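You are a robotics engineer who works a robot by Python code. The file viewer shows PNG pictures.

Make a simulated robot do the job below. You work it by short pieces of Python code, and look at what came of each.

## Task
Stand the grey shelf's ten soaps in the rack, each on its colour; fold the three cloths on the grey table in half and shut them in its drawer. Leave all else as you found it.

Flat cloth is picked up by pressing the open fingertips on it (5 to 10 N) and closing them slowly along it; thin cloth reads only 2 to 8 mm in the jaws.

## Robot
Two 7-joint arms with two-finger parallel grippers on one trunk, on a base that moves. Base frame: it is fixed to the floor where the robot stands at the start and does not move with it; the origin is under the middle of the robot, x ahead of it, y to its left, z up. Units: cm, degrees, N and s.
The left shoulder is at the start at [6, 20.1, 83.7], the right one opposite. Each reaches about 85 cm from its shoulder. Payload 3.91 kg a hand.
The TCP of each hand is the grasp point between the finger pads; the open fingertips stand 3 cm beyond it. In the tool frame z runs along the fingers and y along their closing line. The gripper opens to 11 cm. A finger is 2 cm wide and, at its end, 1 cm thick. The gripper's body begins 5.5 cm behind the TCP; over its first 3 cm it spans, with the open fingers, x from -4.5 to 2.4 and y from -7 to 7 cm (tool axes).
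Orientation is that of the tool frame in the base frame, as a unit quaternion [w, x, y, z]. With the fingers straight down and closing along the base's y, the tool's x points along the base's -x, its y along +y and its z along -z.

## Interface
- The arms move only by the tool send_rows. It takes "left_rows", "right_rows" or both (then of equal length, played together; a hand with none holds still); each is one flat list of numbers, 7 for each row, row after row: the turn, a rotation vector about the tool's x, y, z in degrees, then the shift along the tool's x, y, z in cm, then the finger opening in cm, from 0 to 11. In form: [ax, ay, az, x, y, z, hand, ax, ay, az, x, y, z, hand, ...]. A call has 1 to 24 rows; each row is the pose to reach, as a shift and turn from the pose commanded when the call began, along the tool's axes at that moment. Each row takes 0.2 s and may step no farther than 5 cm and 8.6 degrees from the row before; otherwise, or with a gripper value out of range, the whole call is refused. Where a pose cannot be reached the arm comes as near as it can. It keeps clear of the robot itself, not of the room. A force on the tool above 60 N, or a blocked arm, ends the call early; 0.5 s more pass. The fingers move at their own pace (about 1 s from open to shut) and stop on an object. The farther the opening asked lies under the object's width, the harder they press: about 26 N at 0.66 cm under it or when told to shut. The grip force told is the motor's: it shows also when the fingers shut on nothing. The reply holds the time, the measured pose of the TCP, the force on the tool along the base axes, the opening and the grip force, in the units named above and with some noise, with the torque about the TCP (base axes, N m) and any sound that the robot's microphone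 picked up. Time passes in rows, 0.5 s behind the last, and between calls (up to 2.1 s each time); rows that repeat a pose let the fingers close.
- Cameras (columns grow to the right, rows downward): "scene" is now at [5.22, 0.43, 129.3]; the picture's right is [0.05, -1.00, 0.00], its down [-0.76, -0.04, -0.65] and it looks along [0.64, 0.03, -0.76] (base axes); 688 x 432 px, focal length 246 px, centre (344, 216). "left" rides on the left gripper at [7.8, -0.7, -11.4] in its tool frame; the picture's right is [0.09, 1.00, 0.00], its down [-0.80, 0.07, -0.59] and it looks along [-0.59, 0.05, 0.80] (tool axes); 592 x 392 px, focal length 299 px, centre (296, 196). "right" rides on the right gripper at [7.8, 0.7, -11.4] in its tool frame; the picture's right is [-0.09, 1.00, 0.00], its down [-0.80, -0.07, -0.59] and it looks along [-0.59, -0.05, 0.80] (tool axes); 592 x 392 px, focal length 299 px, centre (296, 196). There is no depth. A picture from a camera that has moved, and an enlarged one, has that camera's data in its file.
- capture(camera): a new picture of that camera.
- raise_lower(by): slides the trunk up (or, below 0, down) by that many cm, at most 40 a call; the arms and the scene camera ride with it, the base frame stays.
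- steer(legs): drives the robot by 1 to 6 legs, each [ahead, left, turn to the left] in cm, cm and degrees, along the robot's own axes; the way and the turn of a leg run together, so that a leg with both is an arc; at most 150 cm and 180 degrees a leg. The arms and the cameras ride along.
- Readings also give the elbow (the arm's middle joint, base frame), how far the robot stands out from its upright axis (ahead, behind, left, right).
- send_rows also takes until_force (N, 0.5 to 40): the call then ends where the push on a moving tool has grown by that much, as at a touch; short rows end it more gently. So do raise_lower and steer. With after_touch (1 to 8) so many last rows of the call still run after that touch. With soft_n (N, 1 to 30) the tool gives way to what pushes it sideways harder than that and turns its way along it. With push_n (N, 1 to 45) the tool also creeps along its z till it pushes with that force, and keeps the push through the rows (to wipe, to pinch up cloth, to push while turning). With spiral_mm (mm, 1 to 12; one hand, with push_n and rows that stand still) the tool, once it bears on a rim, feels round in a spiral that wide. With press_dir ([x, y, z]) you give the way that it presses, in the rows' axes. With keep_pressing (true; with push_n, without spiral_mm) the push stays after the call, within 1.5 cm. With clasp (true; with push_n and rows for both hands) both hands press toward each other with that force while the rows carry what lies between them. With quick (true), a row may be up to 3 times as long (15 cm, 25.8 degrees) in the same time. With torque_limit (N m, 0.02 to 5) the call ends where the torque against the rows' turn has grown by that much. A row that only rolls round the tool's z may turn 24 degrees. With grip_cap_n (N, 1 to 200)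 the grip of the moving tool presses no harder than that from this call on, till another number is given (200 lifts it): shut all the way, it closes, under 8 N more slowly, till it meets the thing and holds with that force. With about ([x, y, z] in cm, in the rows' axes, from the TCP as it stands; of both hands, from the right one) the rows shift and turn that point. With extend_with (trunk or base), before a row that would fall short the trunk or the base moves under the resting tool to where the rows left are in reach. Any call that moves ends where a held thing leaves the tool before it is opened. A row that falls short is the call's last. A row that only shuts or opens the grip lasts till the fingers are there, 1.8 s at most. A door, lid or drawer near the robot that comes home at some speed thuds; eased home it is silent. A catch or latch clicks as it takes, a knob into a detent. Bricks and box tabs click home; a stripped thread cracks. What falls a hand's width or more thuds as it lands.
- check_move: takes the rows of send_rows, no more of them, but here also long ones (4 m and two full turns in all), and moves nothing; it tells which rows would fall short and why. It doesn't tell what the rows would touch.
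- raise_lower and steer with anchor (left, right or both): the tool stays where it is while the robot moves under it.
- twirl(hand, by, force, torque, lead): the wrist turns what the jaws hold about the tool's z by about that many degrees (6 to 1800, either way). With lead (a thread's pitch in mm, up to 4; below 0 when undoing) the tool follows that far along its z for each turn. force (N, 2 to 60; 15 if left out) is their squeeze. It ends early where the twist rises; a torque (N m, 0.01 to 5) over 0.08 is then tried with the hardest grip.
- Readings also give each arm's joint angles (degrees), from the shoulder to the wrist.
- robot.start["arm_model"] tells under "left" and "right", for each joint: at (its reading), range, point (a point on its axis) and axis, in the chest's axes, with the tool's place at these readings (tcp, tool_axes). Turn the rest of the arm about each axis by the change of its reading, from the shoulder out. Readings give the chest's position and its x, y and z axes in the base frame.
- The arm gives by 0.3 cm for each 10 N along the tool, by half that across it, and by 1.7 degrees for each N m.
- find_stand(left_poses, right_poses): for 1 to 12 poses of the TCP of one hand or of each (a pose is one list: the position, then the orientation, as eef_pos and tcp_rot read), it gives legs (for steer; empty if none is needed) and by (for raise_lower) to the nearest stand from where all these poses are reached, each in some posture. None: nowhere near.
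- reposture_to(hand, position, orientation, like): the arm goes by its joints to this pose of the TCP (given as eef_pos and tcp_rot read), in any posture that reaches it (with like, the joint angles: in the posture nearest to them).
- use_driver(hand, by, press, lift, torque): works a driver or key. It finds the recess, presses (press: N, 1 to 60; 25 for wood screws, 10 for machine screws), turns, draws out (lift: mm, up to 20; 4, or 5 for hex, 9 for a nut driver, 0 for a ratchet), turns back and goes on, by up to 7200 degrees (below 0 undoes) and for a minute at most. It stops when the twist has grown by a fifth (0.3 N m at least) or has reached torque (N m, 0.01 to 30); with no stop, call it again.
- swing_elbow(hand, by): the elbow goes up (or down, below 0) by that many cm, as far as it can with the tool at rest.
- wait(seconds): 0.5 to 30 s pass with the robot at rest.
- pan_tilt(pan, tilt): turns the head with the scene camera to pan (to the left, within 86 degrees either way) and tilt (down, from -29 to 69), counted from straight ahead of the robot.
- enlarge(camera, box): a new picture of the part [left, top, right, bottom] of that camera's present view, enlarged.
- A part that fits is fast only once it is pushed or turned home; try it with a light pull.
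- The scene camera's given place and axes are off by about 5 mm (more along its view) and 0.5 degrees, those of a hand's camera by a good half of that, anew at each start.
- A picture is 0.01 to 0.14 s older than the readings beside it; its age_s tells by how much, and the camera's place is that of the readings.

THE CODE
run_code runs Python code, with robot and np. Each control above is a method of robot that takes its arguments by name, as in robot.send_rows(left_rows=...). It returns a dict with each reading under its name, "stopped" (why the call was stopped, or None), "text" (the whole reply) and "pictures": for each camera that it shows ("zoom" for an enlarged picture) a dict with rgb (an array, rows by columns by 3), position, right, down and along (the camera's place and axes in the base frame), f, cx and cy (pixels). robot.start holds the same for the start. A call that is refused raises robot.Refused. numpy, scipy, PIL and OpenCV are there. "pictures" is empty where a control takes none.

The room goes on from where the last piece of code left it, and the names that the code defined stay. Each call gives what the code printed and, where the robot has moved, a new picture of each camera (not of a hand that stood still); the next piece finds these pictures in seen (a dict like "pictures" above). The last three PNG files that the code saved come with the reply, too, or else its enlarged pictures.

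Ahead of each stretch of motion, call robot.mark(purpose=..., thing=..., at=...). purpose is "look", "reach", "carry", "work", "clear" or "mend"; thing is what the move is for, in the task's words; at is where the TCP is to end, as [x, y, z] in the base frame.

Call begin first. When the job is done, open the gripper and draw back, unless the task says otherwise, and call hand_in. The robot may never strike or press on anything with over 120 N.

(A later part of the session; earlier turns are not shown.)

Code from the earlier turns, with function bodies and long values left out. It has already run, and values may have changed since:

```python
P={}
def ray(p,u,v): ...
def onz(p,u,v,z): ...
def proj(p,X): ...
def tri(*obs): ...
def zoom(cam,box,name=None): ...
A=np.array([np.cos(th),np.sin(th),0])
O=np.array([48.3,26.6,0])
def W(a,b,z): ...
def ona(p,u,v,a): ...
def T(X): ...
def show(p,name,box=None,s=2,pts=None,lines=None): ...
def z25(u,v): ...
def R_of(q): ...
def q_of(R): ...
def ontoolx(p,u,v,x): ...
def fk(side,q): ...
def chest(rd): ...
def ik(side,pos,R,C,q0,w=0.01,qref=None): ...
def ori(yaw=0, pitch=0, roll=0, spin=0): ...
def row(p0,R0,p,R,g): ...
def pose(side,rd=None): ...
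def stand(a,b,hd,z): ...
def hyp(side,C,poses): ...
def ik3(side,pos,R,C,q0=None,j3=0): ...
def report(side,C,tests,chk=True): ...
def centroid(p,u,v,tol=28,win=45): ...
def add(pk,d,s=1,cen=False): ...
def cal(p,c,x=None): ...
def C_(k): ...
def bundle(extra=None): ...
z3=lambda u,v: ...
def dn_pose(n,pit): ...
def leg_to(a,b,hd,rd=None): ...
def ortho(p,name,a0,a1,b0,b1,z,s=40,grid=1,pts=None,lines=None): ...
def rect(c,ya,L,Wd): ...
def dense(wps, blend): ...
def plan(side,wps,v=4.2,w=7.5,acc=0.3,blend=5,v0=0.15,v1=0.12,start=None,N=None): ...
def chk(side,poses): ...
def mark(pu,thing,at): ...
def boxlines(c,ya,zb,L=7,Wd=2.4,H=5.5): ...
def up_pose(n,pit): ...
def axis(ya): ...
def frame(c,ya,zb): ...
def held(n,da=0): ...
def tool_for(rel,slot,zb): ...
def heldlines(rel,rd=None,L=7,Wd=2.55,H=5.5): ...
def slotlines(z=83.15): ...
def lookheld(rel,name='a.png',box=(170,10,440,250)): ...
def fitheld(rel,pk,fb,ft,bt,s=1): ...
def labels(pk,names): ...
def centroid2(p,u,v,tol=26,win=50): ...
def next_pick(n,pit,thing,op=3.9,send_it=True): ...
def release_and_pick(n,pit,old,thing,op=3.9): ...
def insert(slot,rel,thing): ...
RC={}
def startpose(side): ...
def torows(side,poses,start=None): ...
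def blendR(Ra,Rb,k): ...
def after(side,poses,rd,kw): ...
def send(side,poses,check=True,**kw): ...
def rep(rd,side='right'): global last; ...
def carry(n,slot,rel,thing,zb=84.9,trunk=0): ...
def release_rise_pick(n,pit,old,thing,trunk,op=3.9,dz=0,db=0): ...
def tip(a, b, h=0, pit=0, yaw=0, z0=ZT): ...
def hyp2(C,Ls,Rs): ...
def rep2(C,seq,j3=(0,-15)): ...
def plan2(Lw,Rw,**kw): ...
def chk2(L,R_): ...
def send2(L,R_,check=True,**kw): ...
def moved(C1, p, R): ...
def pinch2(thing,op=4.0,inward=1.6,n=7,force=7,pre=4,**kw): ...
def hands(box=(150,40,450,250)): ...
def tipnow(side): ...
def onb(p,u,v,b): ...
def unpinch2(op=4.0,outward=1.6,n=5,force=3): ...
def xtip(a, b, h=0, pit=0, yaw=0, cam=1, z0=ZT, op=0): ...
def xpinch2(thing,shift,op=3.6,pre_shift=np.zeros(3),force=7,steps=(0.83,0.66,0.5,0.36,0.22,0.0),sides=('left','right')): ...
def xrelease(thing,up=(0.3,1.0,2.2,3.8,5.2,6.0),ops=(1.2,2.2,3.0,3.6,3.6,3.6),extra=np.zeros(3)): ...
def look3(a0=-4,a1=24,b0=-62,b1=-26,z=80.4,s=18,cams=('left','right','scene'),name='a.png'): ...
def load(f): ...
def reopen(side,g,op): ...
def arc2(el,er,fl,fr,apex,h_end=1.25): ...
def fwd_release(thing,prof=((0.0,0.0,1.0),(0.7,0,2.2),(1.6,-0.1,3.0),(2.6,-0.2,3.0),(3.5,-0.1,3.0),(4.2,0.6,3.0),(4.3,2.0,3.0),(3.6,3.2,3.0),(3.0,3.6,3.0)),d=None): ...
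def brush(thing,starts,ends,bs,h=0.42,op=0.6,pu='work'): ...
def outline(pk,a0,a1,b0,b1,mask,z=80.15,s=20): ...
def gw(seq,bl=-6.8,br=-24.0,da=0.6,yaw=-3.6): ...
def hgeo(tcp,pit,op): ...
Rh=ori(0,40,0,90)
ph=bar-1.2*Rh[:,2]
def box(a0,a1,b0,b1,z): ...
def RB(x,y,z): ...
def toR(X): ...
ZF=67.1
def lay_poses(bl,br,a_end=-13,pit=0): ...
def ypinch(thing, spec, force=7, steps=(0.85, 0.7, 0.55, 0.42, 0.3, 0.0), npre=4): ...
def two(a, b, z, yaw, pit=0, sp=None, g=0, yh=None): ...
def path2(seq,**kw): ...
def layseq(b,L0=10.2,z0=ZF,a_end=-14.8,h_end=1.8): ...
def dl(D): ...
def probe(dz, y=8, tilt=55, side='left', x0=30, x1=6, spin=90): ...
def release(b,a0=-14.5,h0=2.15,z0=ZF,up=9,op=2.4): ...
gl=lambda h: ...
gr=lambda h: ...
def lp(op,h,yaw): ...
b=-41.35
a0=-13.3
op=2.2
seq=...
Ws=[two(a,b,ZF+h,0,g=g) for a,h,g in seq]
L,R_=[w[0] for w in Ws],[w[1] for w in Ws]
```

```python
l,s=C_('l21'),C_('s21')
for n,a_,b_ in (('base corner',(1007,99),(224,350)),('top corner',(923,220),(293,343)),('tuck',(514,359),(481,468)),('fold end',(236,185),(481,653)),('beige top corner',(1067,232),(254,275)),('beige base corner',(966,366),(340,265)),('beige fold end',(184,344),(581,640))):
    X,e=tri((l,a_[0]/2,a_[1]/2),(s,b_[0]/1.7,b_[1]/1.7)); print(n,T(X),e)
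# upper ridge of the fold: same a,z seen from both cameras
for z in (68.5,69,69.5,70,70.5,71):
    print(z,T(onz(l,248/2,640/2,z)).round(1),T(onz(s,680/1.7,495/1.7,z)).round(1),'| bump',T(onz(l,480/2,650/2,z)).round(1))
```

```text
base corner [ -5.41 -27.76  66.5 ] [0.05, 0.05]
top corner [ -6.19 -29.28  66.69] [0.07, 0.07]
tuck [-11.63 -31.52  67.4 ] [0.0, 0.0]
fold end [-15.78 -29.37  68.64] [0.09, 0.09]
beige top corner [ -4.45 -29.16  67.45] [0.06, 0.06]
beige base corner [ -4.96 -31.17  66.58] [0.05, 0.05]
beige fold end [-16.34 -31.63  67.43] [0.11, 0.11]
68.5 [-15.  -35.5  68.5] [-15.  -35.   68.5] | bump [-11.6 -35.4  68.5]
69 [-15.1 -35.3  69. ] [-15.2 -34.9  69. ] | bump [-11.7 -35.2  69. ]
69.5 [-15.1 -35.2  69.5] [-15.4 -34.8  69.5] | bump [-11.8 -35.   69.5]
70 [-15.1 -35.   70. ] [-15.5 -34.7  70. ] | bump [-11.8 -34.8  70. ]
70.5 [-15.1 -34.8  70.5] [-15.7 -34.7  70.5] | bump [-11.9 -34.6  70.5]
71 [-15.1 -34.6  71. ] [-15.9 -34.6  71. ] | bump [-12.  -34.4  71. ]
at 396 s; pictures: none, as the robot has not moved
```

```python
C=stand(-63,-16.2,-4,106.16)
ph2=ph-23.2*A
hold=(W(-31.9,-49.8,85.1),ori(0,0,0,90))
print(hyp2(C,[(ph2-4.5*Rh[:,2],Rh),(ph2,Rh),(ph,Rh),(ph+0.6*A,Rh)],[hold]*4))
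mark('reach',"the grey table's drawer handle",ph2)
rep(robot.steer(legs=[leg_to(-63,-16.2,-4)]),'both'); RC.clear()
P['s22']=robot.capture(camera='scene')['pictures']['scene']
uv=proj(C_('s22'),[W(a_,b_,72) for b_ in (-3,-57) for a_ in (0,-28)]); lo=uv.min(0); hi=uv.max(0)
zoom('scene',[int(lo[0]),int(lo[1])-8,int(hi[0]),int(hi[1])],'s22'); show(C_('s22'),'a.png',s=1.6,lines=dl(23.2)[2:])
P['l22']=robot.capture(camera='left')['pictures']['left']; show(C_('l22'),'b.png',s=1.6,lines=dl(23.2)[2:])
```

```text
left hand would fall short: row 1 (row 1: the arm would meet the other arm; short by 1.7 cm and 6.0 degrees; another posture of the arm reaches the last pose; with extend_with the robot looks for a place from which the rows are in reach)
t 398.0 stopped: None | chest [-63.08 -16.22 106.16]
  left T [-32.12 -33.02  85.12] gap 2.9 grip 0.0 F [-0.2, 0.2, 0.2] Tq [-0.04, -0.02, 0.0] q [-48.  61.   5.  96. -26.  42. -14.] elb [-37. -13. 129.]
  right T [-32.05 -49.91  85.11] gap 2.88 grip 0.0 F [-0.2, 0.0, -0.2] Tq [-0.01, -0.04, 0.0] q [-12.  31. -40. 126.   2.  22.  62.] elb [-42. -44. 135.]
at 398 s; pictures: scene, right, left, a.png, b.png
```

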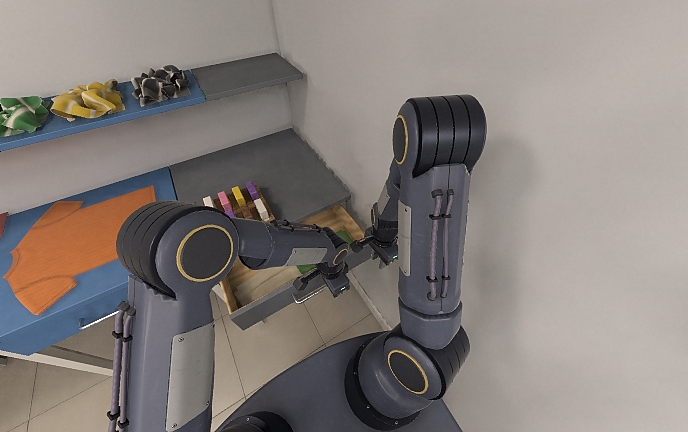

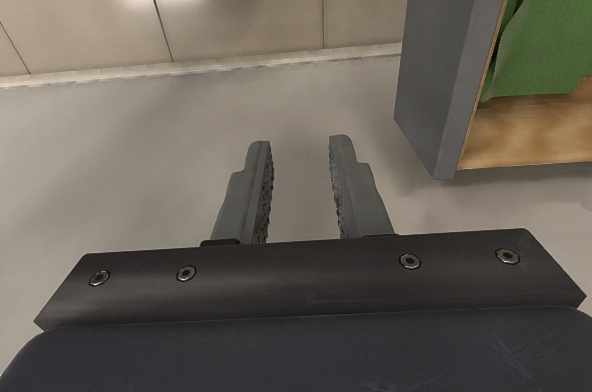

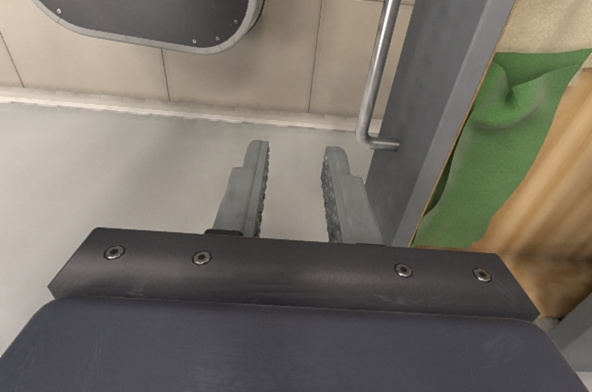

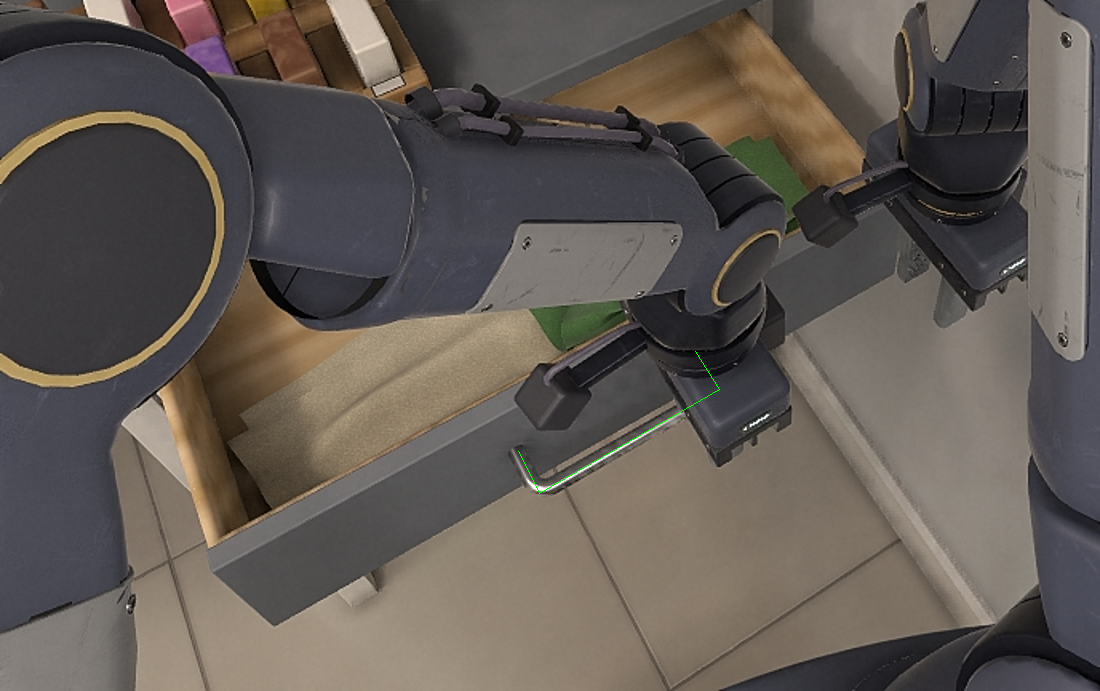

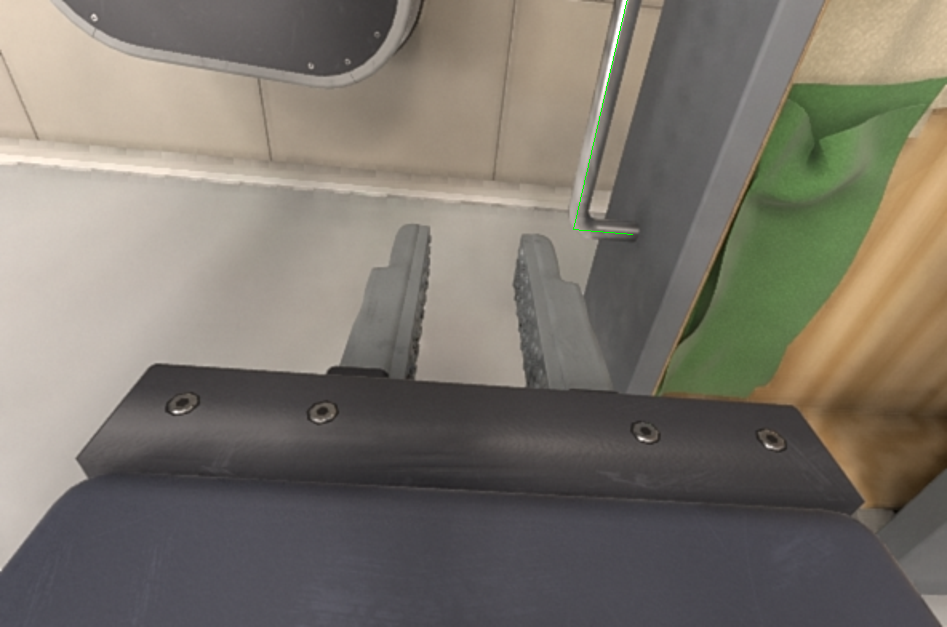

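```python
zoom('left',[430,30,592,170],'l23'); show(P['l23'],'a.png',s=2)
Lw=[(ph2-7.5*Rh[:,2],ori(0,33,0,90),2.8),(ph2-3*Rh[:,2],Rh,2.8),(ph2,Rh,2.8)]
L=plan('left',Lw,v=2.2,w=5,blend=[3,1]); print(len(L),chk('left',L))
for (p,R,g) in L: print(T(p+3*R[:,2]).round(1),end=' ')
print(chk('left',L+[(ph2+k*A,Rh,0) for k in (3,6,9,12,15,18,21,23.8)]))
```

```text
13 every row is in reach
[-32.  -32.9  81.8] [-31.8 -32.6  81.2] [-31.5 -32.2  80.3] [-31.1 -31.8  79.2] [-30.7 -31.3  78.2] [-30.4 -30.9  77.3] [-29.9 -30.5  76.4] [-29.4 -30.2  75.6] [-28.3 -29.9  73.9] [-26.8 -29.9  72.4] [-25.7 -29.9  71.1] [-24.9 -29.9  70.2] [-24.5 -29.9  69.7] every row is in reach
at 398 s; pictures: scene, a.png
```

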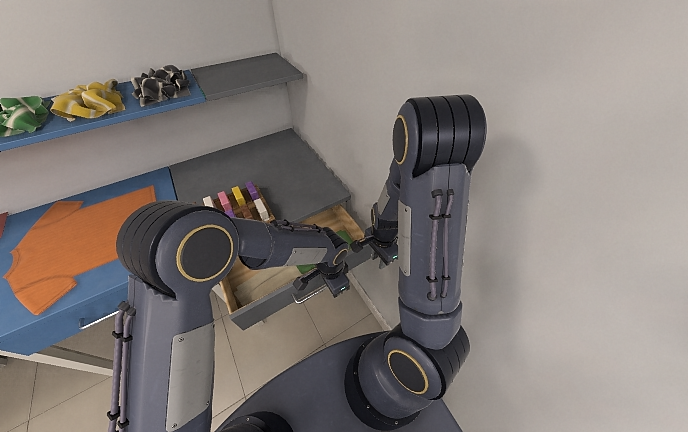

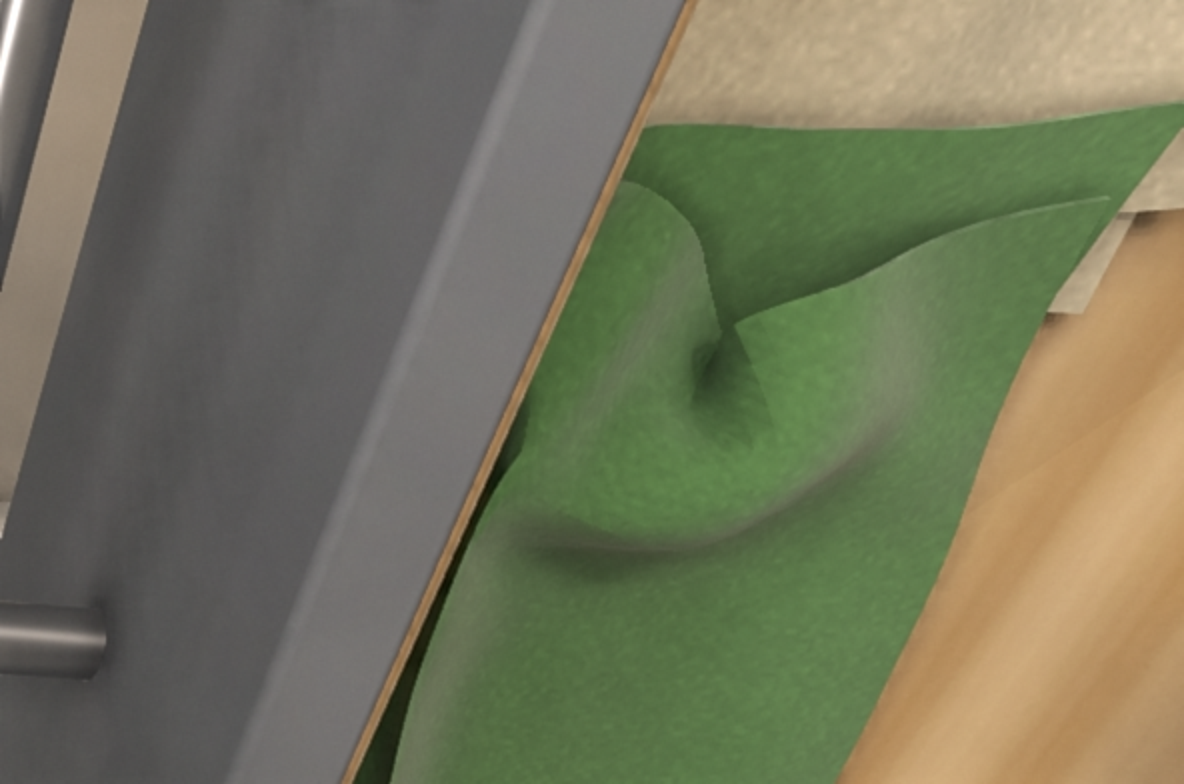

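```python
l,m=C_('l21'),C_('l23')
for n,a_,b_ in (('top corner',(923,220),(1110,197)),('tuck',(514,359),(735,325)),('bump',(490,650),(680,547)),('hump',(360,207),(690,220)),('ridge',(262,540),(515,462)),('beige base corner',(966,366),(1083,314))):
    X,e=tri((l,a_[0]/2,a_[1]/2),(m,b_[0]/2,b_[1]/2)); print(n,T(X),e)
```

```text
top corner [ -6.48 -29.19  67.69] [0.01, 0.01]
tuck [-11.71 -31.5   67.94] [0.1, 0.1]
bump [-11.55 -35.1   69.1 ] [0.03, 0.03]
hump [-14.19 -29.66  69.27] [0.18, 0.18]
ridge [-15.01 -33.89  68.97] [0.0, 0.0]
beige base corner [ -5.05 -31.13  66.94] [0.0, 0.0]
at 398 s; pictures: none, as the robot has not moved
```

```python
L=plan('left',Lw,v=2.2,w=5,blend=[3,1]); L+=[(ph2,Rh,0.0)]
mark('reach',"the grey table's drawer handle",ph2)
send('left',L)
```

```text
t 402.3 stopped: None | chest [-63.07 -16.25 106.16]
  left T [-26.46 -29.88  72.  ] gap 1.18 grip 26.0 F [0.0, 0.2, 0.6] Tq [-0.08, 0.07, 0.01] q [-73.  89. -20. 101. -98.  26.  79.] elb [-48. -27. 118.]
   left rows 14 err [ 0.01  0.02 -0.02] rot err [-0.15  0.13 -0.04]
at 402 s; pictures: scene, left
```

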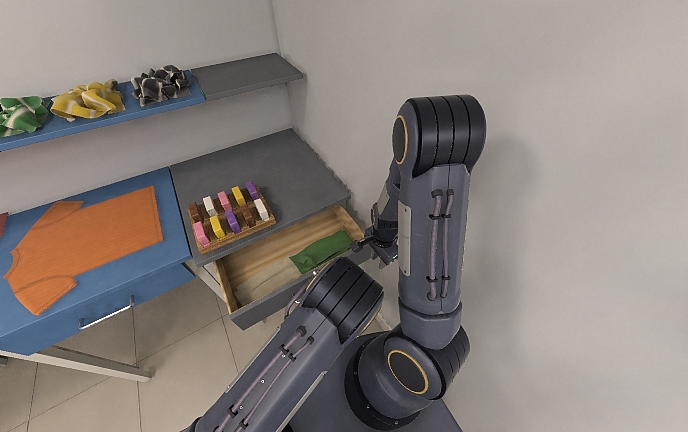

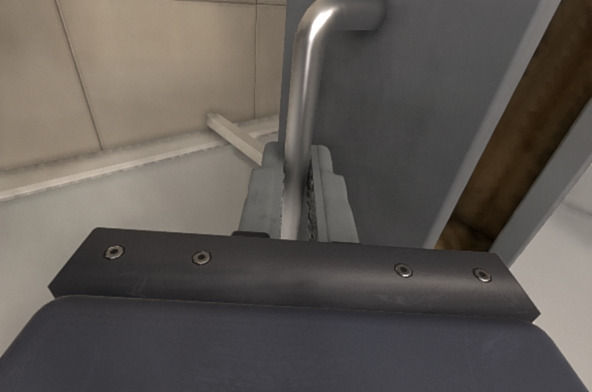

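```python
mark('work',"the grey table's drawer",ph)
L=plan('left',[(ph-1.8*A,Rh,0)],v=1.4,acc=0.2,v1=0.25); print(len(L))
rd=send('left',L)
if rd['stopped'] is None:
    L=[(ph+d*A,Rh,0) for d in (-1.4,-1.0,-0.7,-0.45,-0.2,0.0,0.2,0.4,0.6,0.8)]
    rd=send('left',L,until_force=9)
    print(rd['text'][:200])
```

```text
19
t 406.6 stopped: None | chest [-63.03 -16.25 106.13]
  left T [ -5.11 -29.97  72.  ] gap 1.18 grip 25.8 F [-2.5, -1.9, 0.7] Tq [0.11, 0.11, 0.15] q [-43.  91. -22.  69. -80.  22.  30.] elb [-33. -20. 114.]
   left rows 19 err [-0.04 -0.07 -0.02] rot err [ 0.02  0.32 -0.05]
t 408.9 stopped: stopped in row 9 (left hand): the force on the tool changed by as much as was asked; the commanded pose now lies on the row's line, as far along as the tool got | chest [-63.02 -16.24 106.13]
  left T [ -3.37 -29.96  72.  ] gap 1.18 grip 26.2 F [-3.5, -2.5, 0.6] Tq [0.0, 0.15, 0.07] q [-40.  91. -19.  66. -77.  22.  23.] elb [-31. -19. 113.]
   >> heard: thud
   left rows 10 err [-0.9  -0.06 -0.02] rot err [ 0.58 -0.3  -0.09]
time: 408.9
left_eef_pos: [50.6, -3.46, 72.0]
left_tcp_rot: [0.217, 0.6, 0.725, 0.258]
left_wrist_force: [-3.5, -2.5, 0.6]
left_torque: [0.0, 0.15, 0.07]
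left_finger_gap: 1.18
left_grasp_force: 26.2
l
at 409 s; pictures: scene, left
```

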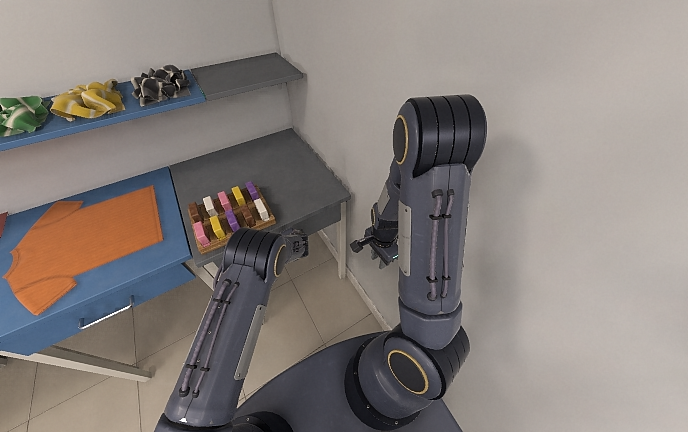

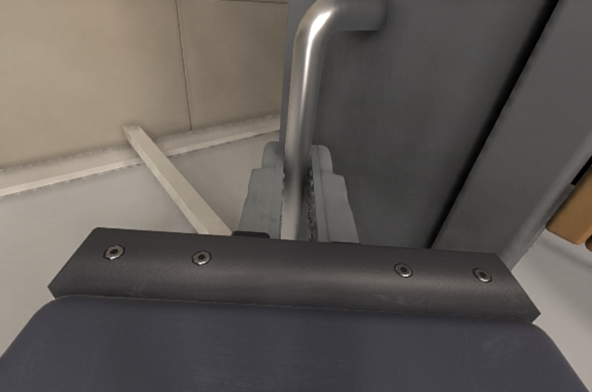

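```python
p0,R0=pose('left'); pr,Rr=pose('right')
mark('clear',"the grey table's drawer",W(-24,-22,88))
send('left',[(p0,R0,2.8)])
Lw=[(p0-4.5*Rh[:,2],Rh,2.8),(W(-13,-28,81),ori(0,30,0,90),5),(W(-25,-18,90),ori(0,12,0,90),8)]
Rw=[(pr+W(0,3,2)-O,Rr,8)]
L,R_=plan2(Lw,Rw,v=3.2,w=6,blend=[2,5]); print(len(L),chk2(L,R_))
send2(L,R_)
P['s24']=robot.capture(camera='scene')['pictures']['scene']
zoom('scene',[175,150,365,280],'s25'); show(C_('s25'),'a.png',s=1.8,lines=dl(0)[2:])
zoom('scene',[180,178,290,256],'s26'); show(P['s26'],'b.png',s=1.6)
```

```text
t 410.1 stopped: None | chest [-63.   -16.22 106.13]
  left T [ -3.28 -29.9   72.03] gap 2.77 grip 0.1 F [-0.1, -0.3, 0.3] Tq [0.03, 0.01, 0.03] q [-40.  91. -19.  66. -77.  22.  22.] elb [-31. -19. 113.]
   left rows 1 err [0.09 0.05 0.03] rot err [ 0.1   0.11 -0.04]
13 every row is in reach
t 413.5 stopped: None | chest [-63.04 -16.15 106.13]
  left T [-25.07 -17.83  89.94] gap 7.88 grip 0.1 F [0.1, -0.4, 0.4] Tq [0.05, 0.02, 0.01] q [-32.  40.   4. 117. -51.  36.  -8.] elb [-37.   0. 134.]
  right T [-32.05 -46.94  87.1 ] gap 8.0 grip 0.0 F [0.0, 0.0, -0.2] Tq [-0.01, -0.02, 0.0] q [-22.  29. -44. 128.   1.  24.  68.] elb [-44. -42. 136.]
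   left rows 13 err [-0.07  0.17 -0.06] rot err [-0.22 -0.21  0.33]
   right rows 13 err [-0.03 -0.02  0.  ] rot err [-0.02  0.16  0.16]
at 414 s; pictures: scene, right, left, a.png, b.png
```

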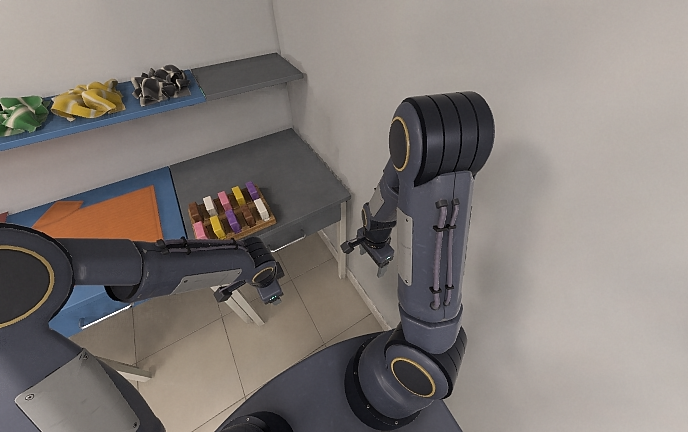

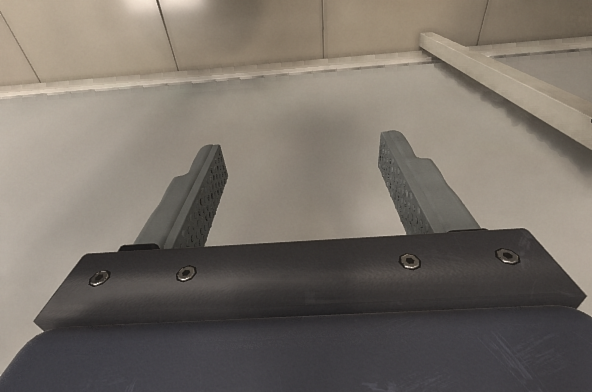

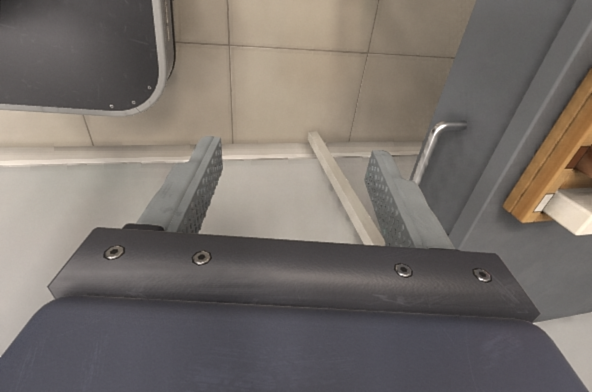

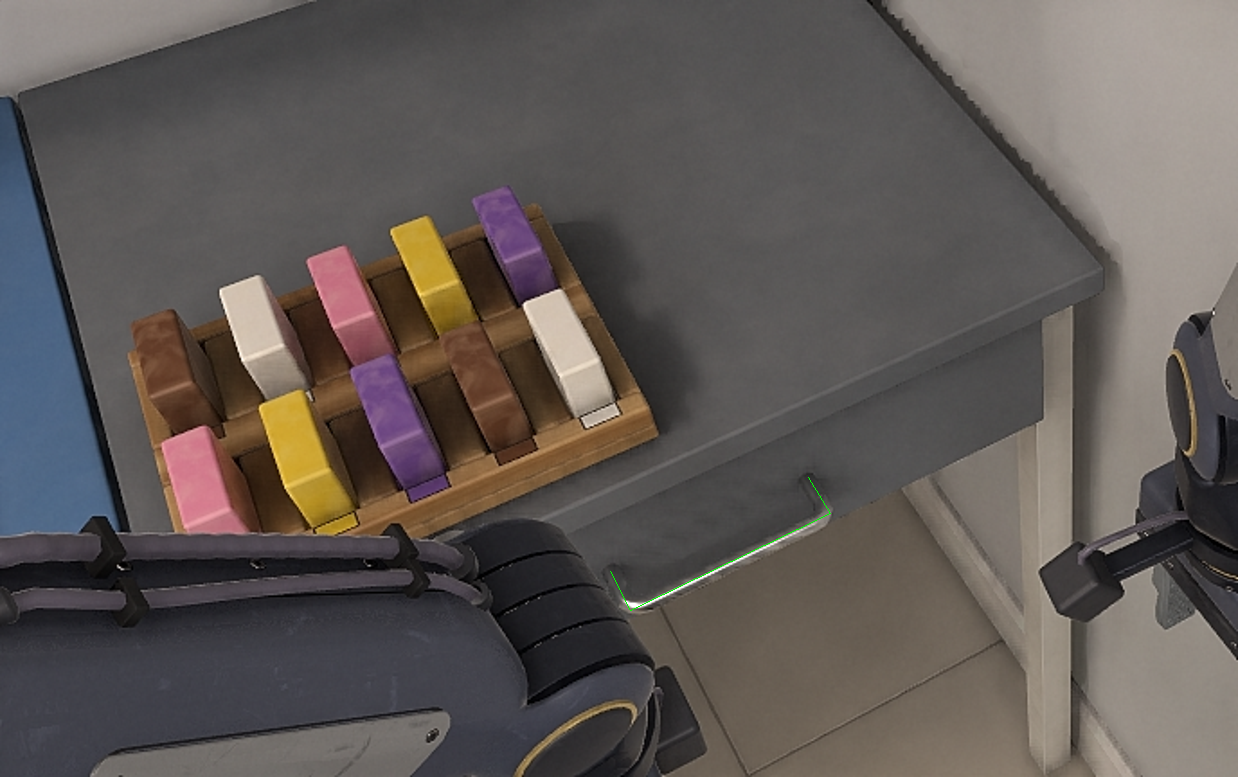

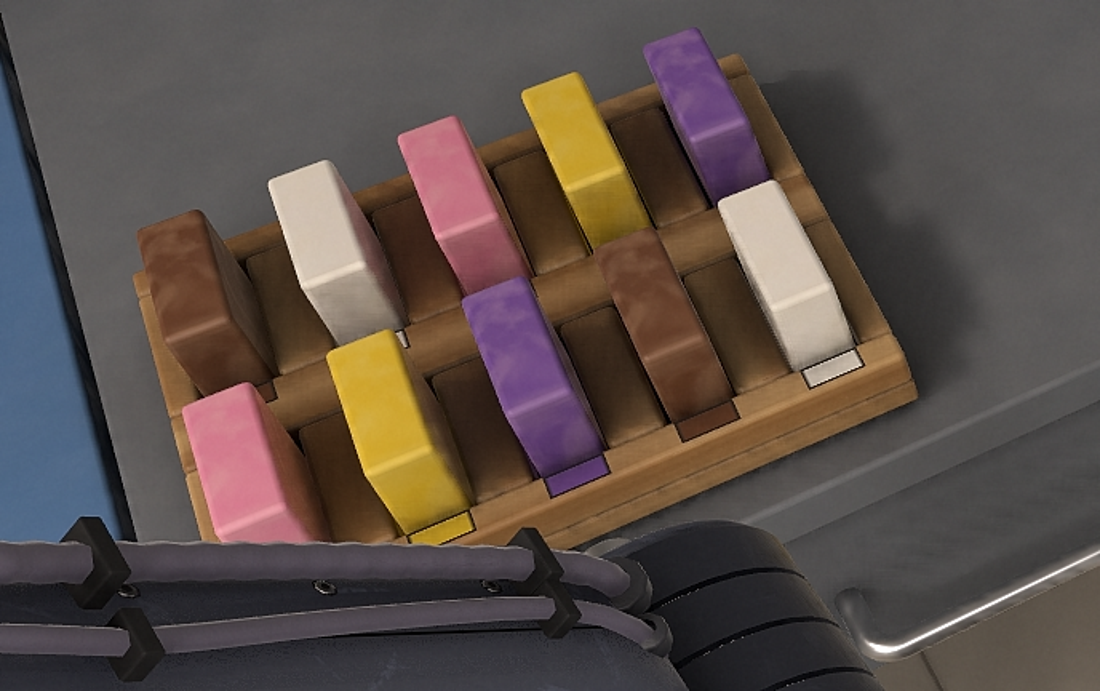

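Request:
hand_in()

```text
Handed in.
```

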